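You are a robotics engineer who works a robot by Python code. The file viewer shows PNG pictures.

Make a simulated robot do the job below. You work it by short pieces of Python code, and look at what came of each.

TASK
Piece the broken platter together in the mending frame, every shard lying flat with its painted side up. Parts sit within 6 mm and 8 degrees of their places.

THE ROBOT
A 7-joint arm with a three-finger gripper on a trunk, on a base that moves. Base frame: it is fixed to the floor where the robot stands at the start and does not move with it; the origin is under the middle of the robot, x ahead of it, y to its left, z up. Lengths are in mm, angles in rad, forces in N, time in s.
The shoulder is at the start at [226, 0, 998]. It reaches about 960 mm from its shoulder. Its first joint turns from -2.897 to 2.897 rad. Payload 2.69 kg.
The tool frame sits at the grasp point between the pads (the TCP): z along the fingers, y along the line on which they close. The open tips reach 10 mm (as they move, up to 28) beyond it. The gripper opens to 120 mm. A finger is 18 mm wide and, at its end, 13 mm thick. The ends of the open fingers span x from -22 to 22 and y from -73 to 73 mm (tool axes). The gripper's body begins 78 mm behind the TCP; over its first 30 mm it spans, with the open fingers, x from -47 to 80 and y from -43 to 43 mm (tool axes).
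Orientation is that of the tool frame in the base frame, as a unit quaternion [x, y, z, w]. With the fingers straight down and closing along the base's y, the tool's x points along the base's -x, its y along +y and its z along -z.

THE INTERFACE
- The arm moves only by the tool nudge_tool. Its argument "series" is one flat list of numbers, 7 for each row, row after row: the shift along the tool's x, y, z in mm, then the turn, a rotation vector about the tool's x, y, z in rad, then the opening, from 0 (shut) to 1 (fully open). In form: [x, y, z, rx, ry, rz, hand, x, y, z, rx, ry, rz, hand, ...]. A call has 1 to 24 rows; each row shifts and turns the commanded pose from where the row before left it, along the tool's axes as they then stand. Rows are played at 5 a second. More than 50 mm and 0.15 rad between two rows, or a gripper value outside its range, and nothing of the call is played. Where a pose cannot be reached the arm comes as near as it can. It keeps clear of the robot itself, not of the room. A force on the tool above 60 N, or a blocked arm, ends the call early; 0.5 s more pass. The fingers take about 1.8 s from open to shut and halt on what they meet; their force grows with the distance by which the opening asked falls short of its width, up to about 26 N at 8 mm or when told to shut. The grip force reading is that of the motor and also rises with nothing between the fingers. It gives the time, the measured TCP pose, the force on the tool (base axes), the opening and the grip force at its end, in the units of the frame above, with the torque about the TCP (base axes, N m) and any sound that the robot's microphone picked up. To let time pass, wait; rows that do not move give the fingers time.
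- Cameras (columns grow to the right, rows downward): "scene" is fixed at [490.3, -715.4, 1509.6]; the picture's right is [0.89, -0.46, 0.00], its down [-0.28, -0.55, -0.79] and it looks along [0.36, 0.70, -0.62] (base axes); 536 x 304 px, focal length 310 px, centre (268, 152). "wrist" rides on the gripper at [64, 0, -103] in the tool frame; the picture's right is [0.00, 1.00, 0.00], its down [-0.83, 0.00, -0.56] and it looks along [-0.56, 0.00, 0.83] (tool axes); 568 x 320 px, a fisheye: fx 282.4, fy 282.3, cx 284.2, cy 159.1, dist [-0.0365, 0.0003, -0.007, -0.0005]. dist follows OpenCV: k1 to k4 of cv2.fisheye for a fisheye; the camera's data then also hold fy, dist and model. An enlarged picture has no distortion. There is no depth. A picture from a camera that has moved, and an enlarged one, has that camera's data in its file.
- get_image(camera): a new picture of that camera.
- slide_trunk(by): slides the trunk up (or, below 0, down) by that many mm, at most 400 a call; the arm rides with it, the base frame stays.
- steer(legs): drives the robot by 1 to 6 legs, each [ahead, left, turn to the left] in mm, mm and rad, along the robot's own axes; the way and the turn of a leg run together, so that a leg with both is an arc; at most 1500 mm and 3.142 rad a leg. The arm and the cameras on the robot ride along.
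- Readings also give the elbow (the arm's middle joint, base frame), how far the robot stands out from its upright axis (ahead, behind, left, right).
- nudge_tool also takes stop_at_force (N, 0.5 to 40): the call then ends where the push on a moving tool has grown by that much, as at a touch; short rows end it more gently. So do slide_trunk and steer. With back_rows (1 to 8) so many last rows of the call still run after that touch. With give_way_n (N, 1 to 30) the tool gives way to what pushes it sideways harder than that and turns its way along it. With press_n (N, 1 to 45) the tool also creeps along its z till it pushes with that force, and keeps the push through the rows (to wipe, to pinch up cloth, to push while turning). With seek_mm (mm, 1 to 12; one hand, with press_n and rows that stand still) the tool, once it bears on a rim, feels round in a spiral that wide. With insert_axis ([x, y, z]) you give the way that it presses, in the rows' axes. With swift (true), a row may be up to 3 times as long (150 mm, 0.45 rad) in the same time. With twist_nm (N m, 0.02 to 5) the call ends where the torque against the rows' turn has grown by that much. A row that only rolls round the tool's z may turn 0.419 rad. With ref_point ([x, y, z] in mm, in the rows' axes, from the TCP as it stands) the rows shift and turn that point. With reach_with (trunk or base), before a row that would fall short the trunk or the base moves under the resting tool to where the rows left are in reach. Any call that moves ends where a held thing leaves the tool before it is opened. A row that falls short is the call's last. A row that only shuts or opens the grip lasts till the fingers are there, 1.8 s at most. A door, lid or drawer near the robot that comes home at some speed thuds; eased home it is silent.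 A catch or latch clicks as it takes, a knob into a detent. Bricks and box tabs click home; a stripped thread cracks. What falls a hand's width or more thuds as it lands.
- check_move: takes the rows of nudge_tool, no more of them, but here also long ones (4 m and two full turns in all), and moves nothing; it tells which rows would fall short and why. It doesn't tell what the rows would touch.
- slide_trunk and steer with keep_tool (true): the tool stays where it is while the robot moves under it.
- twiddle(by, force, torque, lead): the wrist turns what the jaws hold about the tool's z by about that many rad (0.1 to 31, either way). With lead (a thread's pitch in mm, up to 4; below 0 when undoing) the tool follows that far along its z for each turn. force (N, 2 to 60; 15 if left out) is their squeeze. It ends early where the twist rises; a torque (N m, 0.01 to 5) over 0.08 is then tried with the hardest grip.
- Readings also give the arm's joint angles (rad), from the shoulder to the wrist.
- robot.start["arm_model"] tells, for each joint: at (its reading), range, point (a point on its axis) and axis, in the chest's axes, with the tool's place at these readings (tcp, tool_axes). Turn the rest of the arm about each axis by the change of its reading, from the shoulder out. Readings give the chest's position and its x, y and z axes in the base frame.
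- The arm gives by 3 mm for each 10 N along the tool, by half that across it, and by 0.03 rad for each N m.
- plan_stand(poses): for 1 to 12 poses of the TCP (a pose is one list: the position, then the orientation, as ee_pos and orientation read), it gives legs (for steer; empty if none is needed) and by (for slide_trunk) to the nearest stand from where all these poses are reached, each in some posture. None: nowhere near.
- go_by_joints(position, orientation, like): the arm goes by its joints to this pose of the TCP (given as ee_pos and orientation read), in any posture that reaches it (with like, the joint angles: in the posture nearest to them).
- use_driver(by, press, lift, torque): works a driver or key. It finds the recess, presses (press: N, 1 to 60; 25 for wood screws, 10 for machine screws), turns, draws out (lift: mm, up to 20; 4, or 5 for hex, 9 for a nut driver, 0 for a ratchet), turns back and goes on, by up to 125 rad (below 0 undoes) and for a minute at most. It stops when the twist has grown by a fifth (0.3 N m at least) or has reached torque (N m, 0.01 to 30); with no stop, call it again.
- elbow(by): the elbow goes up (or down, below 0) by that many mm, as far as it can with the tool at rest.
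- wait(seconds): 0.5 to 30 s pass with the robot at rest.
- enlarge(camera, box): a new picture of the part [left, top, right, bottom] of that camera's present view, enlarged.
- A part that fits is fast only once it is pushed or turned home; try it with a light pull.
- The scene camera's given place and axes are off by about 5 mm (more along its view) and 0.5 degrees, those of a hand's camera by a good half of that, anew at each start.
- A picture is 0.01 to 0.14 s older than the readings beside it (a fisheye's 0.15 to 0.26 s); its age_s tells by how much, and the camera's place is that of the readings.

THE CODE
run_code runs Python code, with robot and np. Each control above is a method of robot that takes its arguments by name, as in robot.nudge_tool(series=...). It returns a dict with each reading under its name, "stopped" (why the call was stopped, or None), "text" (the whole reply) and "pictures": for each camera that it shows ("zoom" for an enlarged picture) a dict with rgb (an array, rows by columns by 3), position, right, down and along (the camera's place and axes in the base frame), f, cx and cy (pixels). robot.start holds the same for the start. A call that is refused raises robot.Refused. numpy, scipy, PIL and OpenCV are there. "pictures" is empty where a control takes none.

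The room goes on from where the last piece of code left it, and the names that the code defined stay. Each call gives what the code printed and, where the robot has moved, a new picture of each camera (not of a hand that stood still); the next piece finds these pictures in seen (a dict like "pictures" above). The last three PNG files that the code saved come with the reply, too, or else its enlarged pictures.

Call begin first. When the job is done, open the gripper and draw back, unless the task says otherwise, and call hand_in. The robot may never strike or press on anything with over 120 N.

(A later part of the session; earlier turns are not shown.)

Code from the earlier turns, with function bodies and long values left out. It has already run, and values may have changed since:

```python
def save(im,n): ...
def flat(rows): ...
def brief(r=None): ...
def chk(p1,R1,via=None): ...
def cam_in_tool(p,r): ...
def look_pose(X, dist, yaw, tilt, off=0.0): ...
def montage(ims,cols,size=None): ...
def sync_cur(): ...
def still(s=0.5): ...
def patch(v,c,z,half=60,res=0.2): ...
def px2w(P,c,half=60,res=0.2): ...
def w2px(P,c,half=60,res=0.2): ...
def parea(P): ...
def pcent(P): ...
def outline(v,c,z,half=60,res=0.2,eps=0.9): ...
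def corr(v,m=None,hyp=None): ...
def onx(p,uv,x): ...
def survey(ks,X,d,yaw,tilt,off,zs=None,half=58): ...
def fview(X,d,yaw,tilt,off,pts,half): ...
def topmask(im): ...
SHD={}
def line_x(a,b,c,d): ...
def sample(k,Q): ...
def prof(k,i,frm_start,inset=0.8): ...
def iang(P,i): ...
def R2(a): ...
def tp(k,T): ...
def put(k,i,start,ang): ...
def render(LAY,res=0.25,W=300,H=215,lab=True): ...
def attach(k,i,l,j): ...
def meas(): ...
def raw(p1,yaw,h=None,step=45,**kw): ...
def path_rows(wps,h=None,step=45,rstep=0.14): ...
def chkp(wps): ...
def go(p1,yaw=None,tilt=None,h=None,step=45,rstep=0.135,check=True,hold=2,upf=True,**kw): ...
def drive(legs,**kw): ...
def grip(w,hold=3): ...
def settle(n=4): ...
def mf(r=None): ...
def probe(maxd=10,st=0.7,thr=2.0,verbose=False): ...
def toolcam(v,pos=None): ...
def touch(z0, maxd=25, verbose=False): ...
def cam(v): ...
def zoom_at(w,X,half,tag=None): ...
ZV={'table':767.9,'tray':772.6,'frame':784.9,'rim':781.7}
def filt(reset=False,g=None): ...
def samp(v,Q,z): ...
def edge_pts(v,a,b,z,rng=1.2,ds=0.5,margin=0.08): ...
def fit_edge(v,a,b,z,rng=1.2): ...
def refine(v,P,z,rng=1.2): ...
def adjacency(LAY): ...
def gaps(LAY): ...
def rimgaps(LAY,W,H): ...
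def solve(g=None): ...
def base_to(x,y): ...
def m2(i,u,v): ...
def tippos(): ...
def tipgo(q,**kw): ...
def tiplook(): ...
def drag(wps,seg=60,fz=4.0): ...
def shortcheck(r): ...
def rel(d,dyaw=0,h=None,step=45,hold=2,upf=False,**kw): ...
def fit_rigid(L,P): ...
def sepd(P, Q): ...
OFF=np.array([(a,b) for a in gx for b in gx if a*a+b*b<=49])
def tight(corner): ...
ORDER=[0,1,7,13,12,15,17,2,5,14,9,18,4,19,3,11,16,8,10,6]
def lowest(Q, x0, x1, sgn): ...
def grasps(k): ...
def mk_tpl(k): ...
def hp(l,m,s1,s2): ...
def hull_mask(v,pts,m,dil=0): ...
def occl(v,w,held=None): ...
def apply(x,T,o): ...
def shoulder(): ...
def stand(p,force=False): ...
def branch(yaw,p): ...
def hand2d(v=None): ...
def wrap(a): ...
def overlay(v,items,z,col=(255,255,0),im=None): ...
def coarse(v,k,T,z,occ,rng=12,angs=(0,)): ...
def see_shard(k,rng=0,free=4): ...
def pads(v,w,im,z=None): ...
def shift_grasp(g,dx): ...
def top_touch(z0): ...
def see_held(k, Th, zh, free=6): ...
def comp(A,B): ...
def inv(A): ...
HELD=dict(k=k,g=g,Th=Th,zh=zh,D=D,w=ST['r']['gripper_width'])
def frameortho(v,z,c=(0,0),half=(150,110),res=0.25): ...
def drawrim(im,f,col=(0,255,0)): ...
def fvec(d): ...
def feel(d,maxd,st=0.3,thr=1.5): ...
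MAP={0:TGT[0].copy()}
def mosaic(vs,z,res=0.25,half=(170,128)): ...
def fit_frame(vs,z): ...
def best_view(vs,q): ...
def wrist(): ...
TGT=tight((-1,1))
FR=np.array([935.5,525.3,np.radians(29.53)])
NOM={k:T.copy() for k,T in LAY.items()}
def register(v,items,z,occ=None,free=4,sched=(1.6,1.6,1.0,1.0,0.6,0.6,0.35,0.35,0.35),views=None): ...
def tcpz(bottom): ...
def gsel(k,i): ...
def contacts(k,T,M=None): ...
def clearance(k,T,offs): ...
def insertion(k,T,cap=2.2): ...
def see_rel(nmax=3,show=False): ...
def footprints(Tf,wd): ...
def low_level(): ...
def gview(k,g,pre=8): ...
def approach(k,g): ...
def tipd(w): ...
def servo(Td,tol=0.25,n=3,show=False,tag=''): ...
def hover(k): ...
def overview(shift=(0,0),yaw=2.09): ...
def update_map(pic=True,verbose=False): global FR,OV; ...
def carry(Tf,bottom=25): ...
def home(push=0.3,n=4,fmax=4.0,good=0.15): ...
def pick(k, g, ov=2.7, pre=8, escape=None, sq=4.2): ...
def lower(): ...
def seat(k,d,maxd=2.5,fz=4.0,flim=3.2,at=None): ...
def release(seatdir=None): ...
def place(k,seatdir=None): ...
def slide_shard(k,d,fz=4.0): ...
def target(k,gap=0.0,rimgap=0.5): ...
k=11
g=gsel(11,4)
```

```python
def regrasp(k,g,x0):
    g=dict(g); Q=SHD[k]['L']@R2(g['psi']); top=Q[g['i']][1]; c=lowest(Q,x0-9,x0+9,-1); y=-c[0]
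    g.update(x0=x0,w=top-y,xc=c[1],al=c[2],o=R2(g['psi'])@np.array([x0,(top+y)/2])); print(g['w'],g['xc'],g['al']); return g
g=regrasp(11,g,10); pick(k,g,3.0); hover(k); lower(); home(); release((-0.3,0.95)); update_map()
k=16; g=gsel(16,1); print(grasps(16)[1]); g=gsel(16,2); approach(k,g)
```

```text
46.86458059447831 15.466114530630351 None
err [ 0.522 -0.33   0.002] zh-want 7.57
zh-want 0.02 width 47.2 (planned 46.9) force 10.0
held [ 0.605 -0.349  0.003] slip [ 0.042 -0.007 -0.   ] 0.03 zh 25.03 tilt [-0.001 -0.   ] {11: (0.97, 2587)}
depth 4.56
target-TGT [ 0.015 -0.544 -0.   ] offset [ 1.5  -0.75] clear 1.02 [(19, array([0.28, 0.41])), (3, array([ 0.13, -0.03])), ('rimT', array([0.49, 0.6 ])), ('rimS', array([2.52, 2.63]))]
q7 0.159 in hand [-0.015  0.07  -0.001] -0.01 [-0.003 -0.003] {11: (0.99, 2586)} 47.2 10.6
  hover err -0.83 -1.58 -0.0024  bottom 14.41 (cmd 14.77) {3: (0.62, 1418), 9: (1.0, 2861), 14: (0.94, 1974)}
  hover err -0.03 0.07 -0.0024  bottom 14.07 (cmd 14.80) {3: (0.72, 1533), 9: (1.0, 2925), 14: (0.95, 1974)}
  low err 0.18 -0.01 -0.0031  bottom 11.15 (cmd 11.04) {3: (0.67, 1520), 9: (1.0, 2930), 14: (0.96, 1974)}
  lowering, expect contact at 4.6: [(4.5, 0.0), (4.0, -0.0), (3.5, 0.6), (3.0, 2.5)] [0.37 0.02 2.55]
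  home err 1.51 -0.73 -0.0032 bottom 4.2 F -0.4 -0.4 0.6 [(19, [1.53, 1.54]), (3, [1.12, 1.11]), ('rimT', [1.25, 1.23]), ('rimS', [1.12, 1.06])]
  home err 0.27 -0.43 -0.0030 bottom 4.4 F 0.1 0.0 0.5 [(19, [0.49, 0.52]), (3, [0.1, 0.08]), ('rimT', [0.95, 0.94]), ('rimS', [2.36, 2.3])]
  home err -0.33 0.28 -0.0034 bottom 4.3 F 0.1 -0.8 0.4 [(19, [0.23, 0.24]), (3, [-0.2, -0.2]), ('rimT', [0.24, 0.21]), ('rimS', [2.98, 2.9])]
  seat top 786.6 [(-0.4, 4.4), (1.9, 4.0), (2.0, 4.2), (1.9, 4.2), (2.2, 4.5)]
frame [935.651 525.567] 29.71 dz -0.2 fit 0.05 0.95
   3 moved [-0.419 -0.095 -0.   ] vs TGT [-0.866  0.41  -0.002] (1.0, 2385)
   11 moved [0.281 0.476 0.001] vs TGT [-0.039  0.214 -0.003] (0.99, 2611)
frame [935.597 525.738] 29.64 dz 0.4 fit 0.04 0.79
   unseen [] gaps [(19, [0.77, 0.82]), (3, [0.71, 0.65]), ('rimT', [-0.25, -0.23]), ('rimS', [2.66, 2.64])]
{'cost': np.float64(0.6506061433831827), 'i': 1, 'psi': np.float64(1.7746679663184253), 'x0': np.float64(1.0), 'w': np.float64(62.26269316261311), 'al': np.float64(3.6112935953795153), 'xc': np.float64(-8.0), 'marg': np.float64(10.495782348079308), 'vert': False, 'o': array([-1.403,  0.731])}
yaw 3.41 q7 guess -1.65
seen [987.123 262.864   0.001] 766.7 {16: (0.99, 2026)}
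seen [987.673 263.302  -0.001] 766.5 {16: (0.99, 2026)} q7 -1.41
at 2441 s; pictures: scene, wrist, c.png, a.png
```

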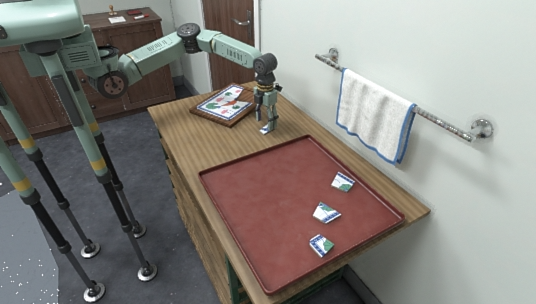

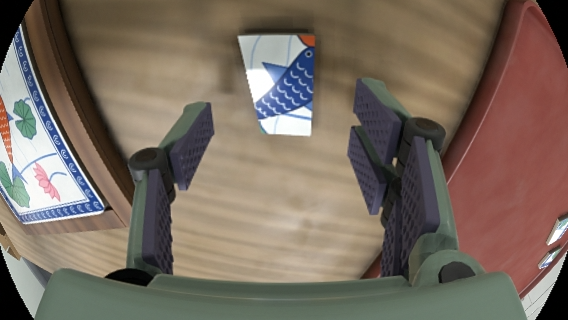

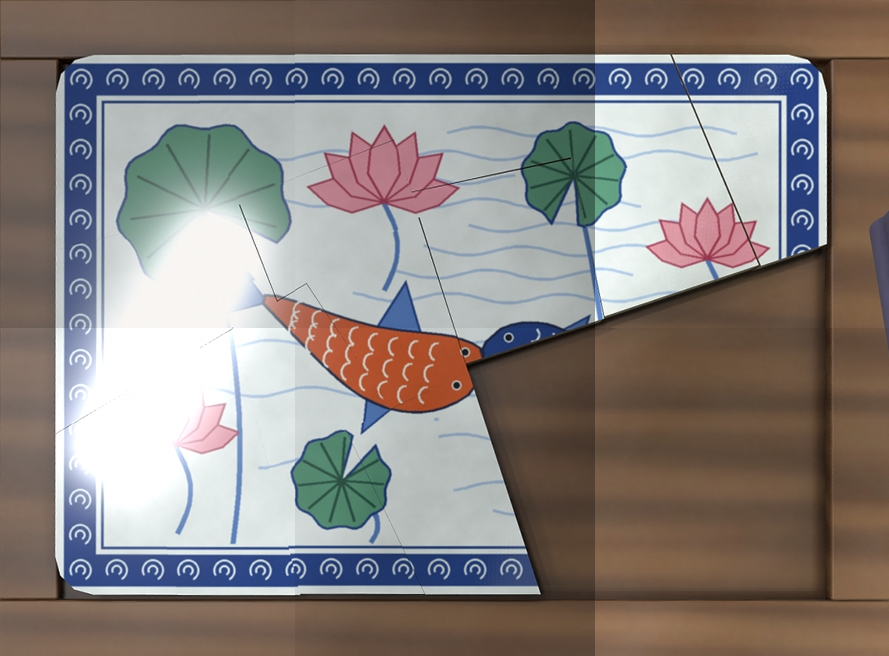

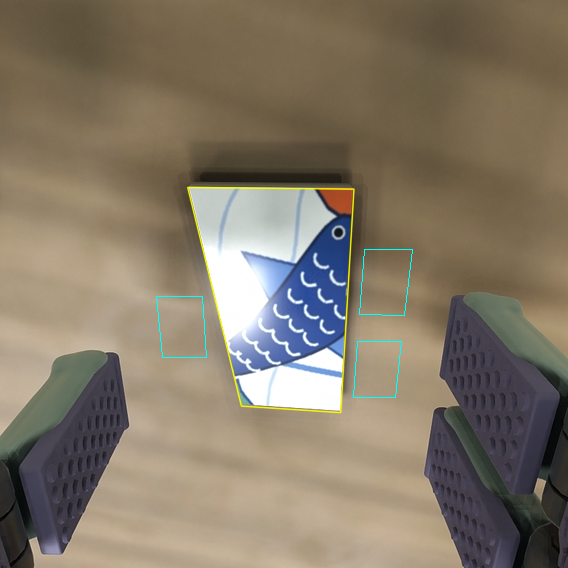

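```python
pick(k,g,3.3); place(k,(-0.5,0.85))
k=8; g=gsel(8,1); approach(k,g)
```

```text
err [-0.177  0.456 -0.001] zh-want 8.50
zh-want -0.00 width 36.3 (planned 36.7) force 10.3
held [-0.157 -0.055 -0.006] slip [ 0.02  -0.007 -0.   ] -0.07 zh 24.51 tilt [-0.001 -0.001] {16: (0.99, 1980)}
depth 4.91
target-TGT [-0.731  0.044 -0.001] offset [ 3.  -1.5] clear 2.30 [(4, array([-0.  ,  0.08])), (3, array([0.61, 0.65])), (9, array([ 0.28, -0.06]))]
q7 1.532 in hand [-0.171 -0.131 -0.002] -0.01 [ 0.001 -0.007] {16: (0.99, 1984)} 36.3 10.0
  hover err -0.36 -0.38 0.0009  bottom 15.17 (cmd 14.64) {4: (1.0, 2605), 9: (0.99, 1647), 14: (0.98, 1746)}
  low err -0.25 -0.50 0.0002  bottom 11.44 (cmd 10.86) {4: (1.0, 2604), 9: (0.98, 1629), 14: (0.98, 1755)}
  lowering, expect contact at 4.9: [(4.9, -0.2), (4.4, 0.7), (3.9, 0.5), (3.4, 2.6)] [0.34 0.15 2.64]
  home err 2.84 -2.01 -0.0007 bottom 5.3 F 0.2 -0.1 0.8 [(4, [2.07, 2.18]), (3, [3.42, 3.47]), (9, [3.06, 2.76])]
  home err 0.56 -0.57 -0.0010 bottom 5.2 F -0.1 0.2 0.5 [(4, [0.33, 0.45]), (3, [1.35, 1.4]), (9, [0.97, 0.68])]
  home err -0.36 0.64 0.0024 bottom 5.2 F 2.6 -0.2 0.1 [(4, [-0.09, -0.1]), (3, [-0.17, -0.16]), (9, [-0.37, -0.84])]
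  seat top 786.1 [(-0.0, 4.2), (1.6, 3.7), (1.5, 3.9), (2.3, 3.9), (1.1, 2.4)]
frame [935.603 524.794] 29.64 dz -0.0 fit 0.07 0.94
   9 moved [0.266 0.411 0.006] vs TGT [-0.311  0.409  0.   ] (1.0, 3137)
   16 moved [ 0.195 -0.093 -0.   ] vs TGT [-0.899  0.593  0.001] (1.0, 2026)
frame [935.545 526.736] 29.58 dz -0.2 fit 0.06 0.79
   unseen [] gaps [(4, [-0.04, -0.03]), (3, [-0.06, -0.05]), (9, [-0.1, -0.22])]
yaw 1.99 q7 guess 0.12
seen [ 934.464 -232.002   -0.01 ] 773.0 {8: (0.98, 3262)}
seen [ 934.445 -232.536   -0.009] 772.9 {8: (0.98, 3262)} q7 0.187
at 2544 s; pictures: scene, wrist, c.png, a.png
```

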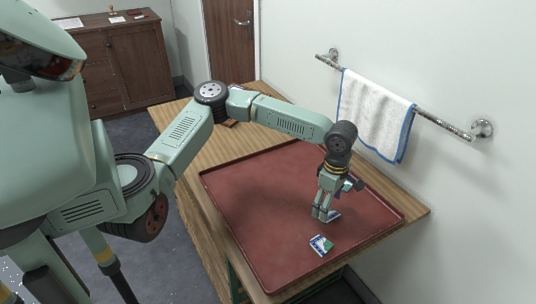

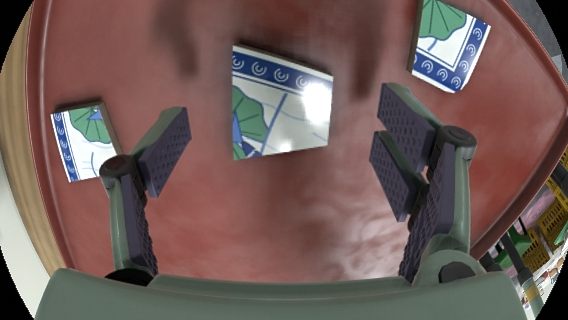

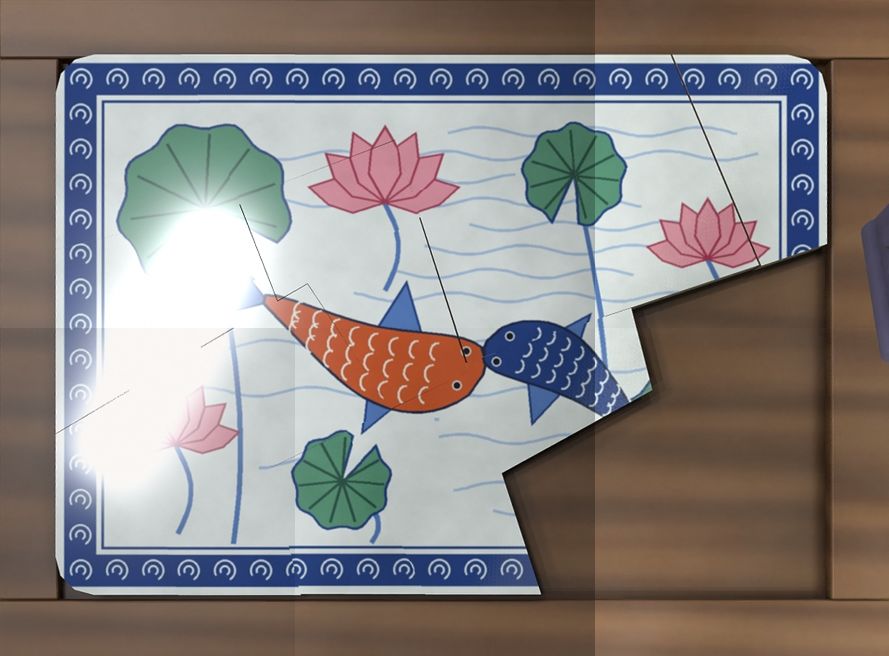

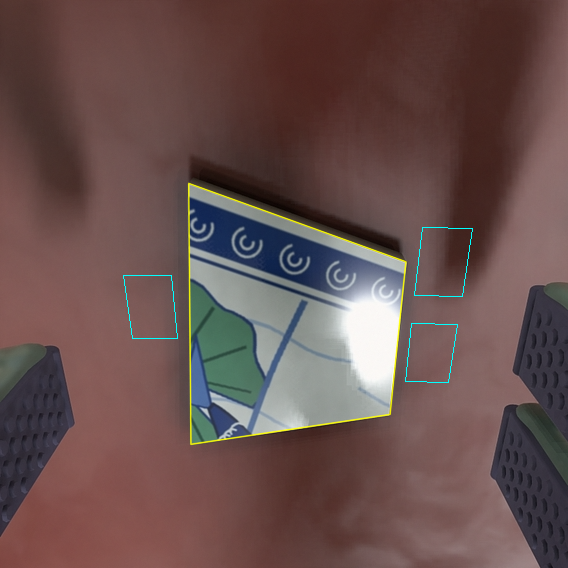

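```python
pick(k,g,3.0); place(k,(-0.7,0.7))
k=10; g=gsel(10,0); approach(k,g)
```

```text
err [-0.237 -0.148  0.003] zh-want 7.99
zh-want -0.16 width 58.7 (planned 58.6) force 11.6
held [ 0.228 -0.012  0.005] slip [0.031 0.012 0.   ] 0.0 zh 24.08 tilt [-0.004 -0.004] {8: (0.93, 3219)}
depth 4.99
target-TGT [-0.905  0.733 -0.001] offset [ 3.75 -0.5 ] clear 2.24 [(4, array([ 0.33, -0.01])), (16, array([ 0.16, -0.  ])), ('rimS', array([2.93, 2.86]))]
q7 0.017 in hand [ 0.05  -0.219  0.001] 0.04 [0.003 0.001] {8: (0.95, 3204)} 58.3 11.3
  hover err 1.42 -0.02 -0.0011  bottom 14.98 (cmd 14.44) {16: (0.99, 1444), 9: (0.99, 3137), 3: (0.98, 1130)}
  hover err 0.15 0.16 -0.0004  bottom 14.95 (cmd 14.34) {16: (0.99, 1406), 9: (0.99, 3137), 3: (0.98, 1071)}
  low err 0.19 0.20 -0.0009  bottom 11.71 (cmd 11.09) {16: (0.99, 1550), 9: (0.99, 3137), 3: (0.98, 1036)}
  lowering, expect contact at 5.0: [(4.6, 0.1), (4.1, -0.1), (3.6, -0.1), (3.1, 2.9)] [ 1.7  -0.56  2.92]
  home err 4.04 -0.79 -0.0011 bottom 5.1 F 0.3 -0.4 -0.2 [(4, [3.89, 3.6]), (16, [2.84, 2.61]), ('rimS', [2.17, 2.03])]
  home err -0.09 -0.23 0.0009 bottom 5.5 F 1.8 -1.7 -0.1 [(4, [0.19, -0.19]), (16, [0.29, 0.17]), ('rimS', [2.68, 2.66])]
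  seat top 786.0 [(0.4, 4.4), (0.4, 4.4), (2.2, 4.4), (2.6, 4.2), (2.5, 4.3)]
frame [935.648 525.549] 29.64 dz -0.5 fit 0.07 0.96
   8 moved [0.142 0.306 0.   ] vs TGT [-0.856  0.813 -0.   ] (0.99, 3261)
frame [935.876 526.596] 29.60 dz 0.1 fit 0.05 0.79
   unseen [] gaps [(4, [0.57, 0.15]), (16, [0.15, 0.08]), ('rimS', [2.99, 2.97])]
yaw 0.6 q7 guess 1.59
seen [1065.514 -148.277   -0.015] 772.1 {10: (0.99, 3656)}
seen [1065.659 -147.705   -0.013] 772.7 {10: (0.99, 3656)} q7 1.878
at 2658 s; pictures: scene, wrist, c.png, a.png
```

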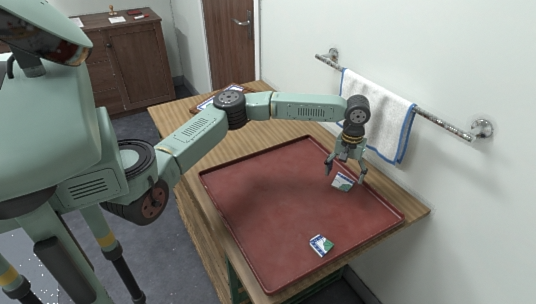

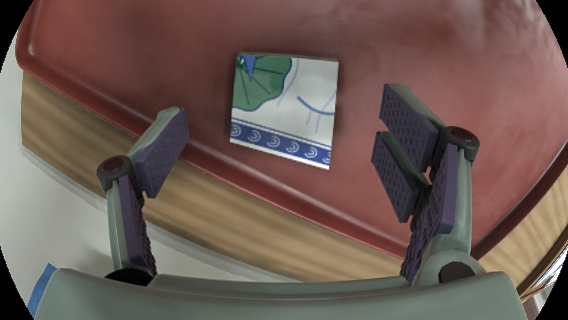

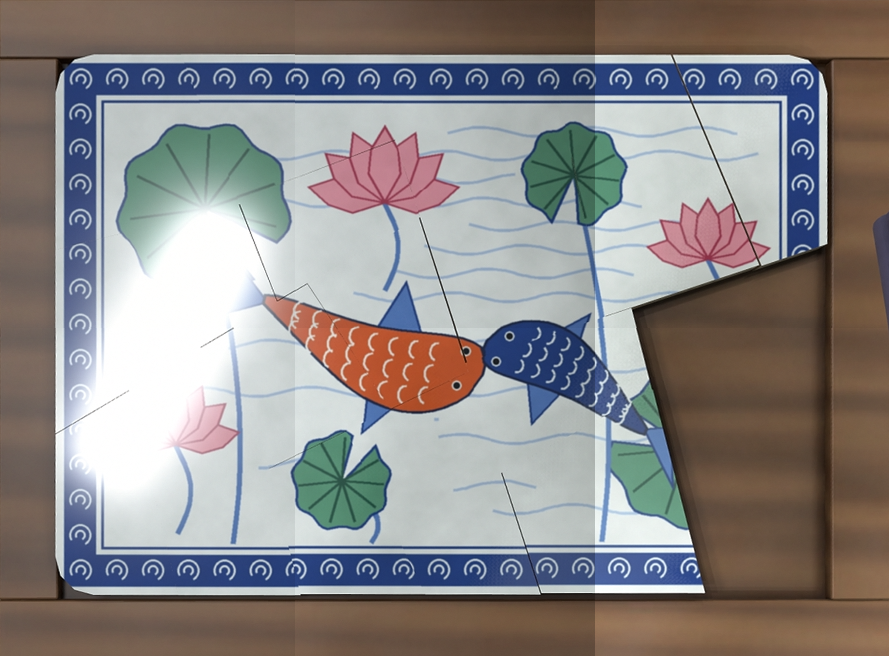

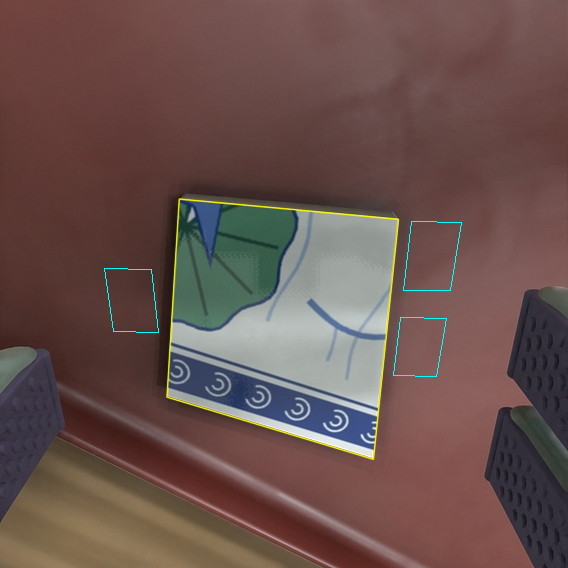

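```python
pick(k,g,3.3); place(k,(-0.4,0.9))
k=6; g=gsel(6,5); print(g); approach(k,g)
```

```text
err [0.241 0.114 0.   ] zh-want 7.57
zh-want -0.20 width 61.8 (planned 61.5) force 10.0
held [ 0.698 -0.245  0.001] slip [0.016 0.043 0.   ] -0.01 zh 23.63 tilt [ 0.001 -0.001] {10: (0.99, 3615)}
depth 5.08
target-TGT [-0.719  0.09  -0.002] offset [ 1.75 -1.  ] clear 1.39 [(8, array([-0.02,  0.06])), (11, array([-0.02, -0.01])), (16, array([0.33, 0.21])), (3, array([0.43, 0.39])), ('rimS', array([3.18, 3.14]))]
q7 1.682 in hand [ 0.091 -0.074  0.   ] 0.02 [0.005 0.   ] {10: (0.99, 3619)} 61.8 10.6
  hover err 0.67 -0.07 0.0047  bottom 16.29 (cmd 15.37) {8: (0.99, 2650), 16: (0.99, 1123), 9: (0.98, 2638)}
  low err 0.02 -0.70 0.0047  bottom 11.62 (cmd 10.95) {8: (1.0, 2694), 16: (0.99, 1157), 9: (0.97, 2783)}
  low err 0.03 -0.68 0.0048  bottom 11.64 (cmd 10.95) {8: (1.0, 2709), 16: (0.99, 1163), 9: (0.97, 2783)}
  low err 0.45 0.63 -0.0029  bottom 11.13 (cmd 10.82) {8: (0.99, 2692), 16: (1.0, 1127), 9: (0.98, 2636)}
  low err 0.44 0.63 -0.0030  bottom 11.12 (cmd 10.82) {8: (0.99, 2678), 16: (1.0, 1127), 9: (0.98, 2628)}
  lowering, expect contact at 5.1: [(4.3, -0.1), (3.8, -0.0), (3.3, 0.8), (2.8, 2.9)] [ 0.39 -0.05  2.93]
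  home err 1.93 -0.93 -0.0037 bottom 5.4 F 0.0 0.1 0.0 [(8, [1.52, 1.7]), (11, [1.63, 1.54]), (16, [2.07, 1.84]), (3, [1.8, 1.94]), ('rimS', [1.35, 1.06])]
  home err 0.05 0.09 -0.0040 bottom 4.9 F -0.4 -0.7 0.2 [(8, [-0.07, 0.11]), (11, [0.08, -0.02]), (16, [0.51, 0.26]), (3, [0.23, 0.38]), ('rimS', [3.25, 2.93])]
  seat top 785.6 [(-0.0, 4.8), (2.2, 4.2), (2.3, 4.6), (2.2, 4.2), (2.5, 4.7)]
frame [935.677 525.898] 29.61 dz -0.1 fit 0.05 0.94
   10 moved [ 0.422  0.053 -0.008] vs TGT [-0.251  0.237 -0.013] (1.0, 3607)
frame [934.859 526.296] 29.60 dz -0.8 fit 0.04 0.77
   unseen [] gaps [(8, [0.02, 0.38]), (11, [0.56, 0.29]), (16, [1.15, 0.68]), (3, [0.15, 0.64]), ('rimS', [3.03, 2.2])]
{'cost': np.float64(0.8670588752123474), 'i': 5, 'psi': np.float64(-2.8438682786435234), 'x0': np.float64(15.0), 'w': np.float64(54.83048978351978), 'al': np.float64(4.898002387854411), 'xc': np.float64(6.0), 'marg': np.float64(10.654944722369368), 'vert': False, 'o': array([-15.022,  -2.178])}
yaw 3.43 q7 guess -1.47
seen [ 856.517 -319.896   -0.01 ] 772.8 {6: (1.0, 2377)}
seen [ 856.832 -319.054   -0.01 ] 773.4 {6: (1.0, 2377)} q7 -1.363
at 2776 s; pictures: scene, wrist, c.png, a.png
```

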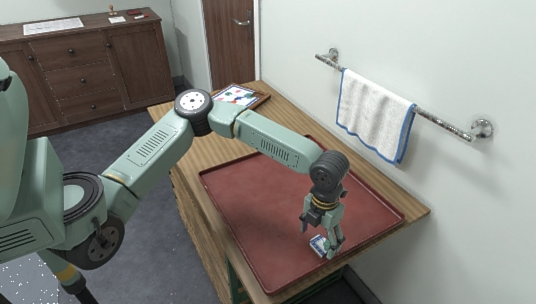

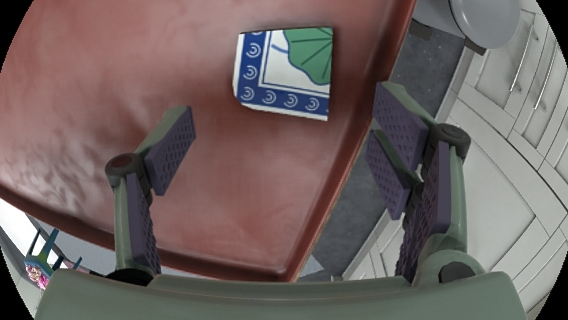

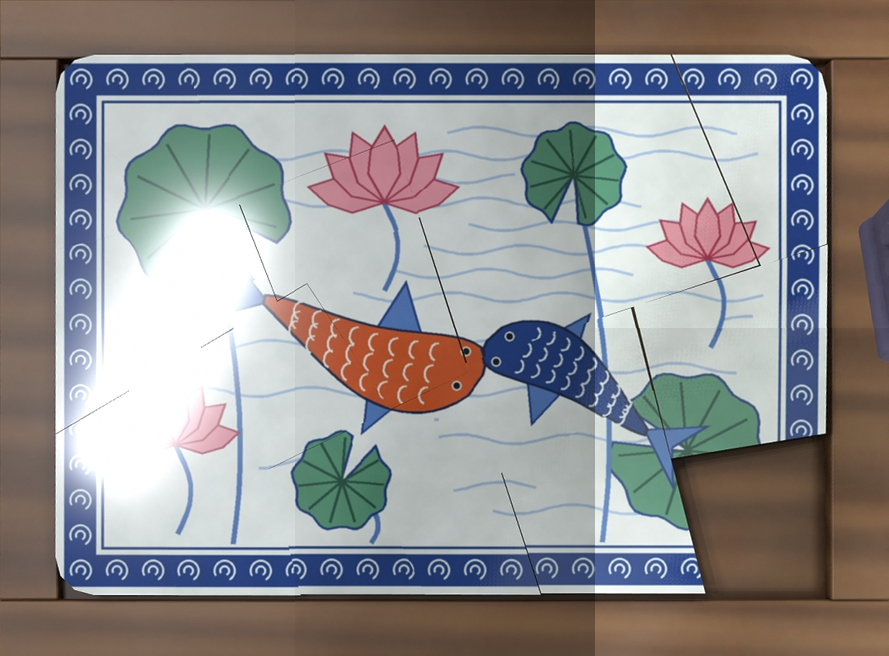

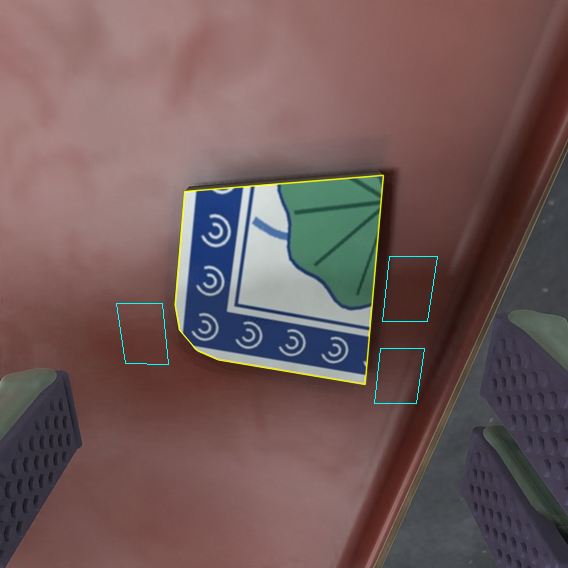

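```python
slide_shard(6,(0,25)); g=regrasp(6,g,9); approach(k,g); pick(k,g,3.0)
best=None
for da in np.arange(-0.015,0.0151,0.003):
    T=TGT[6]+[0,0,da]; c=clearance(6,T,OFF); j=c.argmax()
    if best is None or c[j]>best[0]: best=(c[j],T+[*OFF[j],0])
print(best,best[1]-TGT[6],best[1]-NOM[6])
HELD.update(T=best[1],Tin=best[1],cl=best[0]); carry(HELD['Tin'],15); servo(HELD['Tin'],0.5,4,True,'hover')
```

```text
(799.16, 3.92) [-0.39 -0.45  4.32]
54.871750731895006 5.518514612916295 None
yaw 3.43 q7 guess -1.41
seen [ 855.879 -294.334   -0.017] 772.6 {6: (1.0, 2377)}
seen [ 855.79  -294.737   -0.016] 772.8 {6: (1.0, 2377)} q7 -1.307
err [ 0.424 -0.278 -0.003] zh-want 7.56
zh-want -0.29 width 55.4 (planned 54.9) force 12.1
held [-0.249 -0.361  0.008] slip [ 0.021  0.032 -0.   ] 0.0 zh 24.47 tilt [0. 0.] {6: (0.99, 2348)}
depth 4.76
(np.float64(1.3169539099795884), array([114.033, -68.466,   3.009])) [ 1.    -0.75  -0.009] [-1.113  0.699 -0.009]
q7 1.887 in hand [ 0.04  -0.075 -0.002] 0.01 [ 0.006 -0.002] {6: (0.99, 2351)} 55.4 13.1
  hover err -1.22 -0.74 -0.0005  bottom 15.54 (cmd 15.35) {8: (0.99, 2217), 10: (0.98, 1426), 3: (0.99, 2385)}
  hover err 0.09 -0.02 -0.0009  bottom 15.29 (cmd 15.37) {8: (0.99, 2139), 10: (0.99, 1487), 3: (0.99, 2385)}
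at 2853 s; pictures: scene, wrist, a.png, b.png
```

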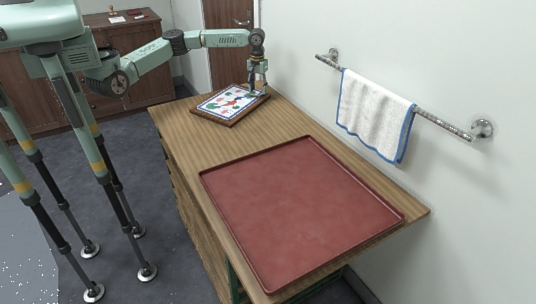

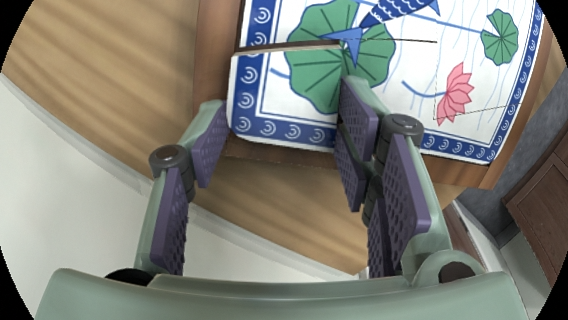

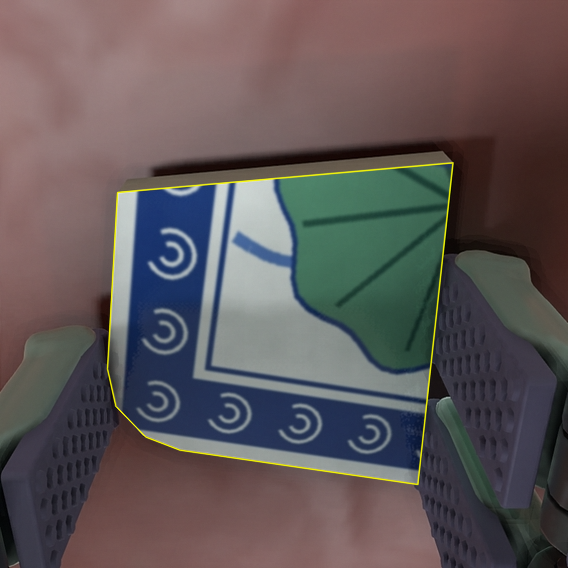

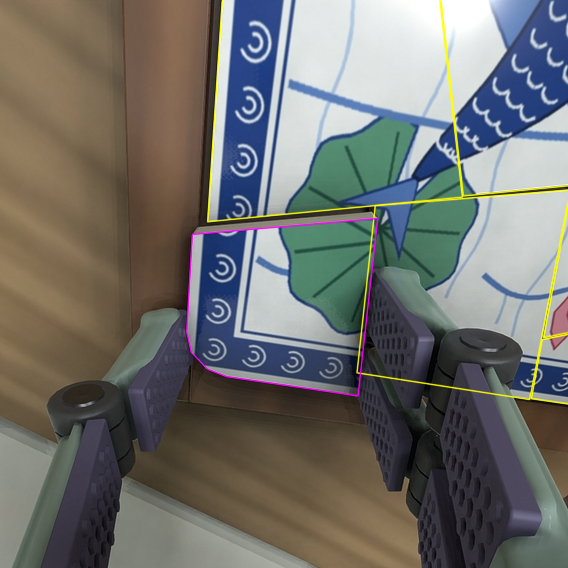

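```python
HELD['T']=HELD['Tin']+[-0.6,0.6,0]
lower(); HELD['Tf'],_=servo(HELD['T'],0.45,3,False,'in'); print(mf()-HELD['f0'])
release(); update_map()
for l in ORDER:
    d=MAP[l]-NOM[l]; print(l,'off %.1f mm (%.1f %.1f), %.2f deg, worst corner %.1f'%(np.linalg.norm(d[:2]),d[0],d[1],np.degrees(d[2]),np.linalg.norm(tp(l,MAP[l])-tp(l,NOM[l]),axis=1).max()))
```

```text
low err 0.22 -0.01 -0.0011  bottom 11.06 (cmd 10.96) {8: (0.99, 2166), 10: (0.99, 1478), 3: (0.99, 2385)}
  lowering, expect contact at 4.8: [(5.0, 1.0), (4.5, 1.3), (4.0, 1.4), (3.5, 3.0)] [0.93 0.03 3.02]
  in err 1.02 -0.70 -0.0022  bottom 4.55 (cmd 5.06) {8: (0.99, 2166), 10: (0.99, 1472), 3: (0.99, 2385)}
  in err 0.35 -0.01 -0.0022  bottom 4.68 (cmd 5.09) {8: (0.99, 2166), 10: (0.99, 1404), 3: (0.99, 2385)}
[0.1  0.08 0.5 ]
frame [935.111 525.448] 29.59 dz 0.0 fit 0.05 0.94
   6 moved [ 0.76   0.201 -0.001] vs TGT [ 1.505  0.04  -0.012] (0.99, 2377)
frame [934.994 526.06 ] 29.58 dz -0.1 fit 0.04 0.79
   unseen [] gaps [(8, [2.65, 2.12]), (10, [1.01, 0.99]), ('rimS', [2.41, 2.08]), ('rimS', [1.33, 0.81])]
0 off 1.0 mm (-0.5 0.8), 0.03 deg, worst corner 1.0
1 off 1.5 mm (-0.7 1.4), 0.06 deg, worst corner 1.5
7 off 1.7 mm (-1.4 1.0), -0.19 deg, worst corner 1.8
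13 off 1.8 mm (-0.6 1.7), -0.03 deg, worst corner 1.8
12 off 1.9 mm (-1.1 1.6), -0.17 deg, worst corner 2.0
15 off 1.5 mm (-1.2 0.9), -0.09 deg, worst corner 1.6
17 off 1.9 mm (-1.5 1.2), -0.25 deg, worst corner 2.1
2 off 2.4 mm (-1.7 1.7), -0.12 deg, worst corner 2.5
5 off 2.0 mm (-1.8 0.9), 0.00 deg, worst corner 2.0
14 off 2.6 mm (-2.1 1.4), -0.30 deg, worst corner 2.7
9 off 2.4 mm (-2.0 1.4), -0.02 deg, worst corner 2.4
18 off 2.7 mm (-1.8 1.9), -0.18 deg, worst corner 2.7
4 off 3.0 mm (-2.4 1.8), -0.16 deg, worst corner 3.1
19 off 2.3 mm (-2.2 0.9), -0.04 deg, worst corner 2.4
3 off 2.9 mm (-2.6 1.3), -0.12 deg, worst corner 3.0
11 off 2.3 mm (-2.1 0.9), -0.14 deg, worst corner 2.4
16 off 3.3 mm (-2.8 1.8), 0.03 deg, worst corner 3.4
8 off 3.5 mm (-2.7 2.3), -0.01 deg, worst corner 3.5
10 off 2.9 mm (-2.4 1.6), -0.75 deg, worst corner 3.5
6 off 1.6 mm (-0.6 1.5), -0.69 deg, worst corner 2.0
at 2883 s; pictures: scene, wrist, c.png
```

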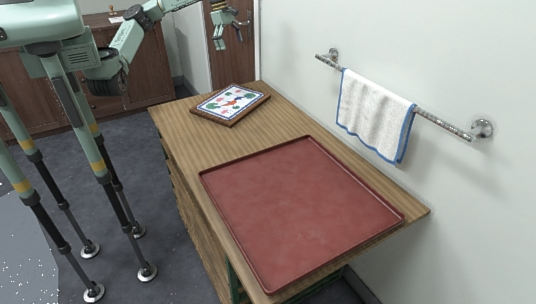

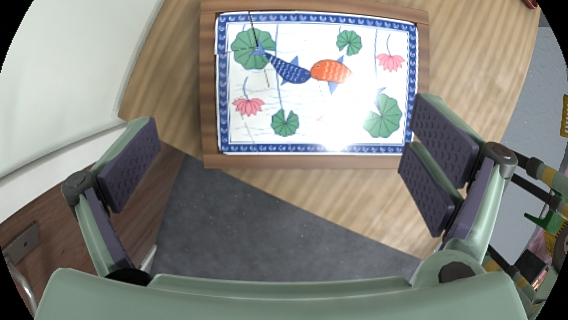

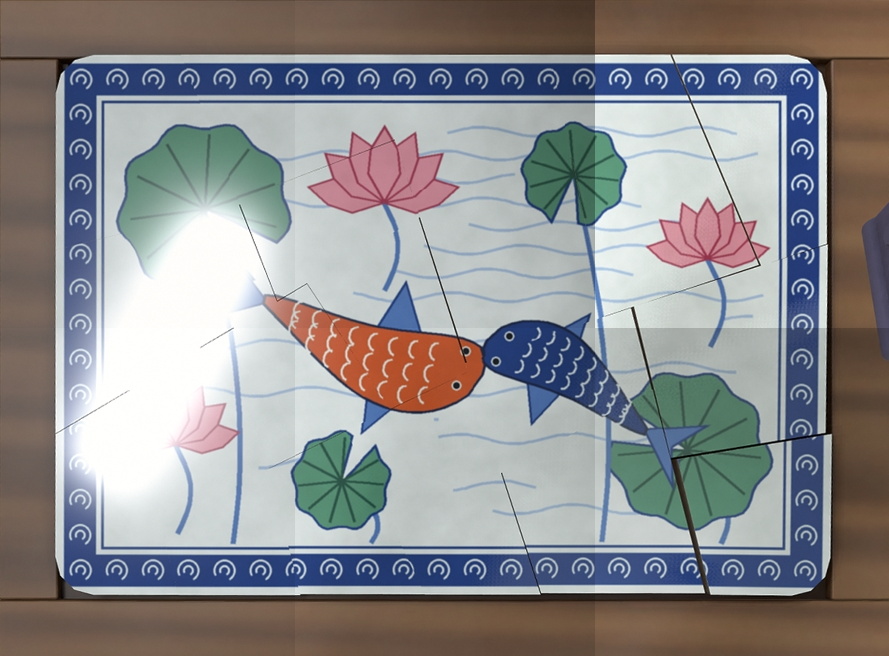

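```python
go([*comp(FR,MAP[6])[:2],880],1.2,0); seat(6,(-0.95,0.3),maxd=2.0); rel([0,0,45],upf=True)
update_map(pic=False)
FL={}
for shift in ((60,20),(-25,-45)):
    vs=overview(shift); Fn,WH,md,fr=fit_frame(vs,ZV['rim'])
    for l in ORDER:
        if l in FL: continue
        vv=best_view(vs,MAP[l]); r=register(vv,{l:comp(Fn,MAP[l])},ZV['frame'],occl(vv,120),6)
        if r['info'][l][0]>0.93: FL[l]=(r['z'],np.degrees(np.hypot(*r['x'][4:])))
    if shift[0]>0: im,f=mosaic(vs,ZV['frame'],0.25,(165,123)); save(im,'a.png')
for l in ORDER:
    d=MAP[l]-NOM[l]; print(l,'off %.1f mm %.2f deg'%(np.linalg.norm(d[:2]),np.degrees(d[2])),'top z %.1f tilt %.1f deg'%FL[l] if l in FL else '')
r=robot.enlarge(camera='scene',box=[184,76,278,130]); save(r['pictures']['zoom']['rgb'],'b.png')
```

```text
seat top 786.6 [(1.5, 4.7), (1.4, 4.5), (2.0, 4.4), (2.2, 4.4)]
frame [935.635 525.332] 29.59 dz -0.2 fit 0.05 0.95
   6 moved [-1.358  0.461  0.   ] vs TGT [ 0.147  0.501 -0.012] (1.0, 2377)
frame [934.842 526.473] 29.60 dz 0.8 fit 0.05 0.78
   unseen [] gaps [(8, [1.37, 0.84]), (10, [0.25, 0.22]), ('rimS', [2.86, 2.54]), ('rimS', [2.69, 2.17])]
0 off 1.0 mm 0.02 deg top z 785.1 tilt 0.3 deg
1 off 1.5 mm 0.04 deg top z 785.9 tilt 0.4 deg
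7 off 1.8 mm -0.22 deg top z 785.6 tilt 0.4 deg
13 off 1.8 mm -0.04 deg top z 785.0 tilt 0.2 deg
12 off 1.9 mm -0.17 deg top z 786.5 tilt 0.4 deg
15 off 1.5 mm -0.09 deg top z 785.1 tilt 0.2 deg
17 off 2.0 mm -0.26 deg top z 786.3 tilt 0.4 deg
2 off 2.4 mm -0.11 deg top z 784.7 tilt 0.4 deg
5 off 2.1 mm -0.00 deg top z 785.8 tilt 0.0 deg
14 off 2.6 mm -0.30 deg top z 785.1 tilt 0.7 deg
9 off 2.4 mm -0.02 deg top z 786.0 tilt 0.4 deg
18 off 2.7 mm -0.18 deg top z 786.5 tilt 0.1 deg
4 off 3.0 mm -0.15 deg top z 785.3 tilt 0.2 deg
19 off 2.4 mm -0.04 deg top z 786.0 tilt 0.5 deg
3 off 2.9 mm -0.11 deg top z 784.1 tilt 0.2 deg
11 off 2.3 mm -0.13 deg top z 785.7 tilt 0.4 deg
16 off 3.3 mm 0.04 deg top z 785.3 tilt 0.2 deg
8 off 3.4 mm -0.00 deg top z 786.8 tilt 0.4 deg
10 off 2.8 mm -0.75 deg top z 785.2 tilt 0.6 deg
6 off 2.8 mm -0.69 deg top z 786.3 tilt 0.3 deg
at 2921 s; pictures: scene, wrist, a.png, b.png
```

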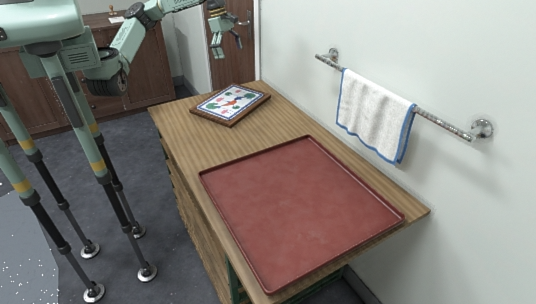

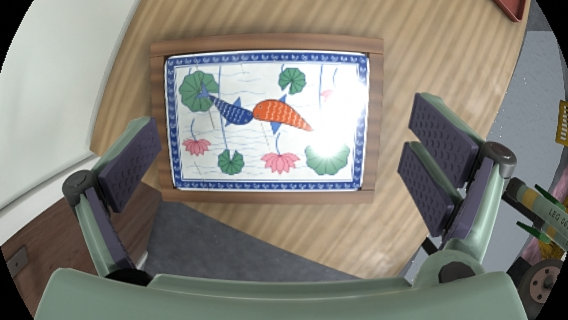

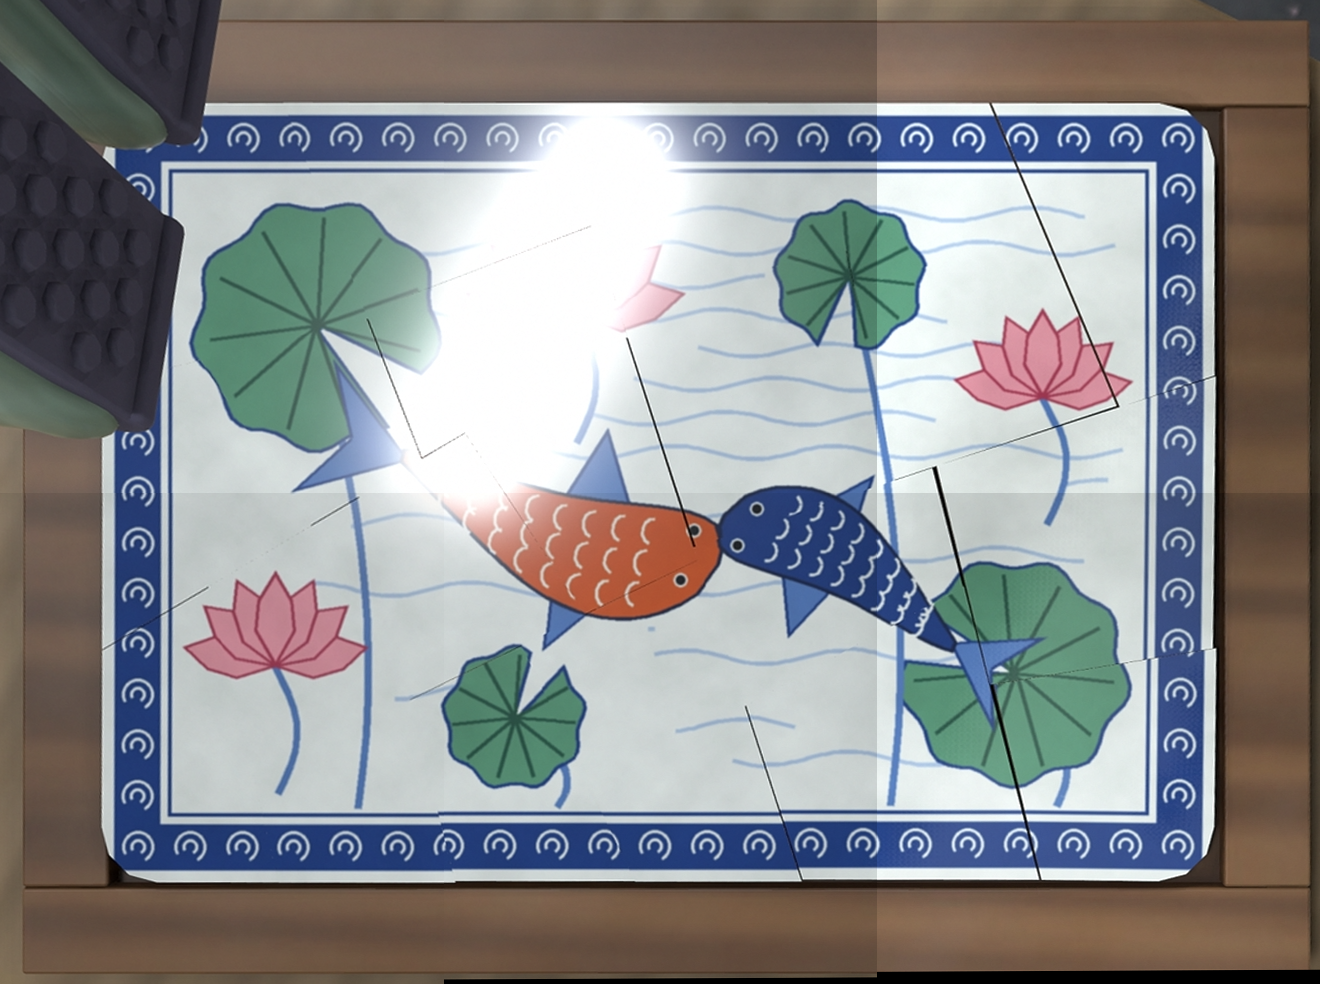

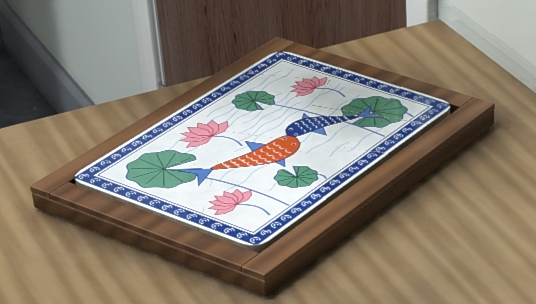

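```python
go([880,450,1020],1.5,0,h=1); drive([[-230,0,0]]); still(1); brief()
```

```text
pos [650.6, 448.4, 1020.4] F [0.0, 0.5, -0.6] w 119.7 gf 0.1 q [-0.874, 1.969, 1.189, 1.799, 1.08, 1.82, 0.586] base [-3.5, 497.2, 0.014] stopped None
at 2925 s; pictures: scene, wrist
```

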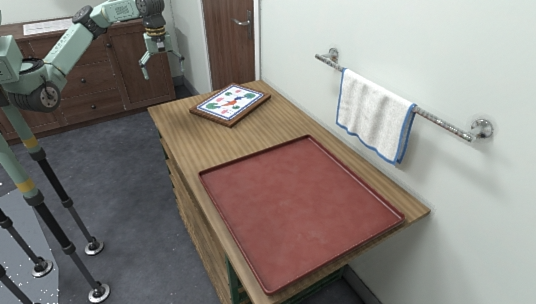

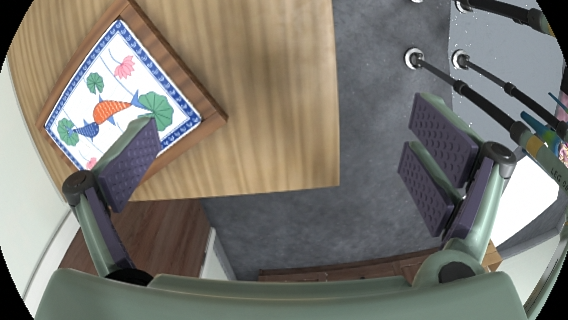

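Request:
hand_in()

```text
Handed in.
```

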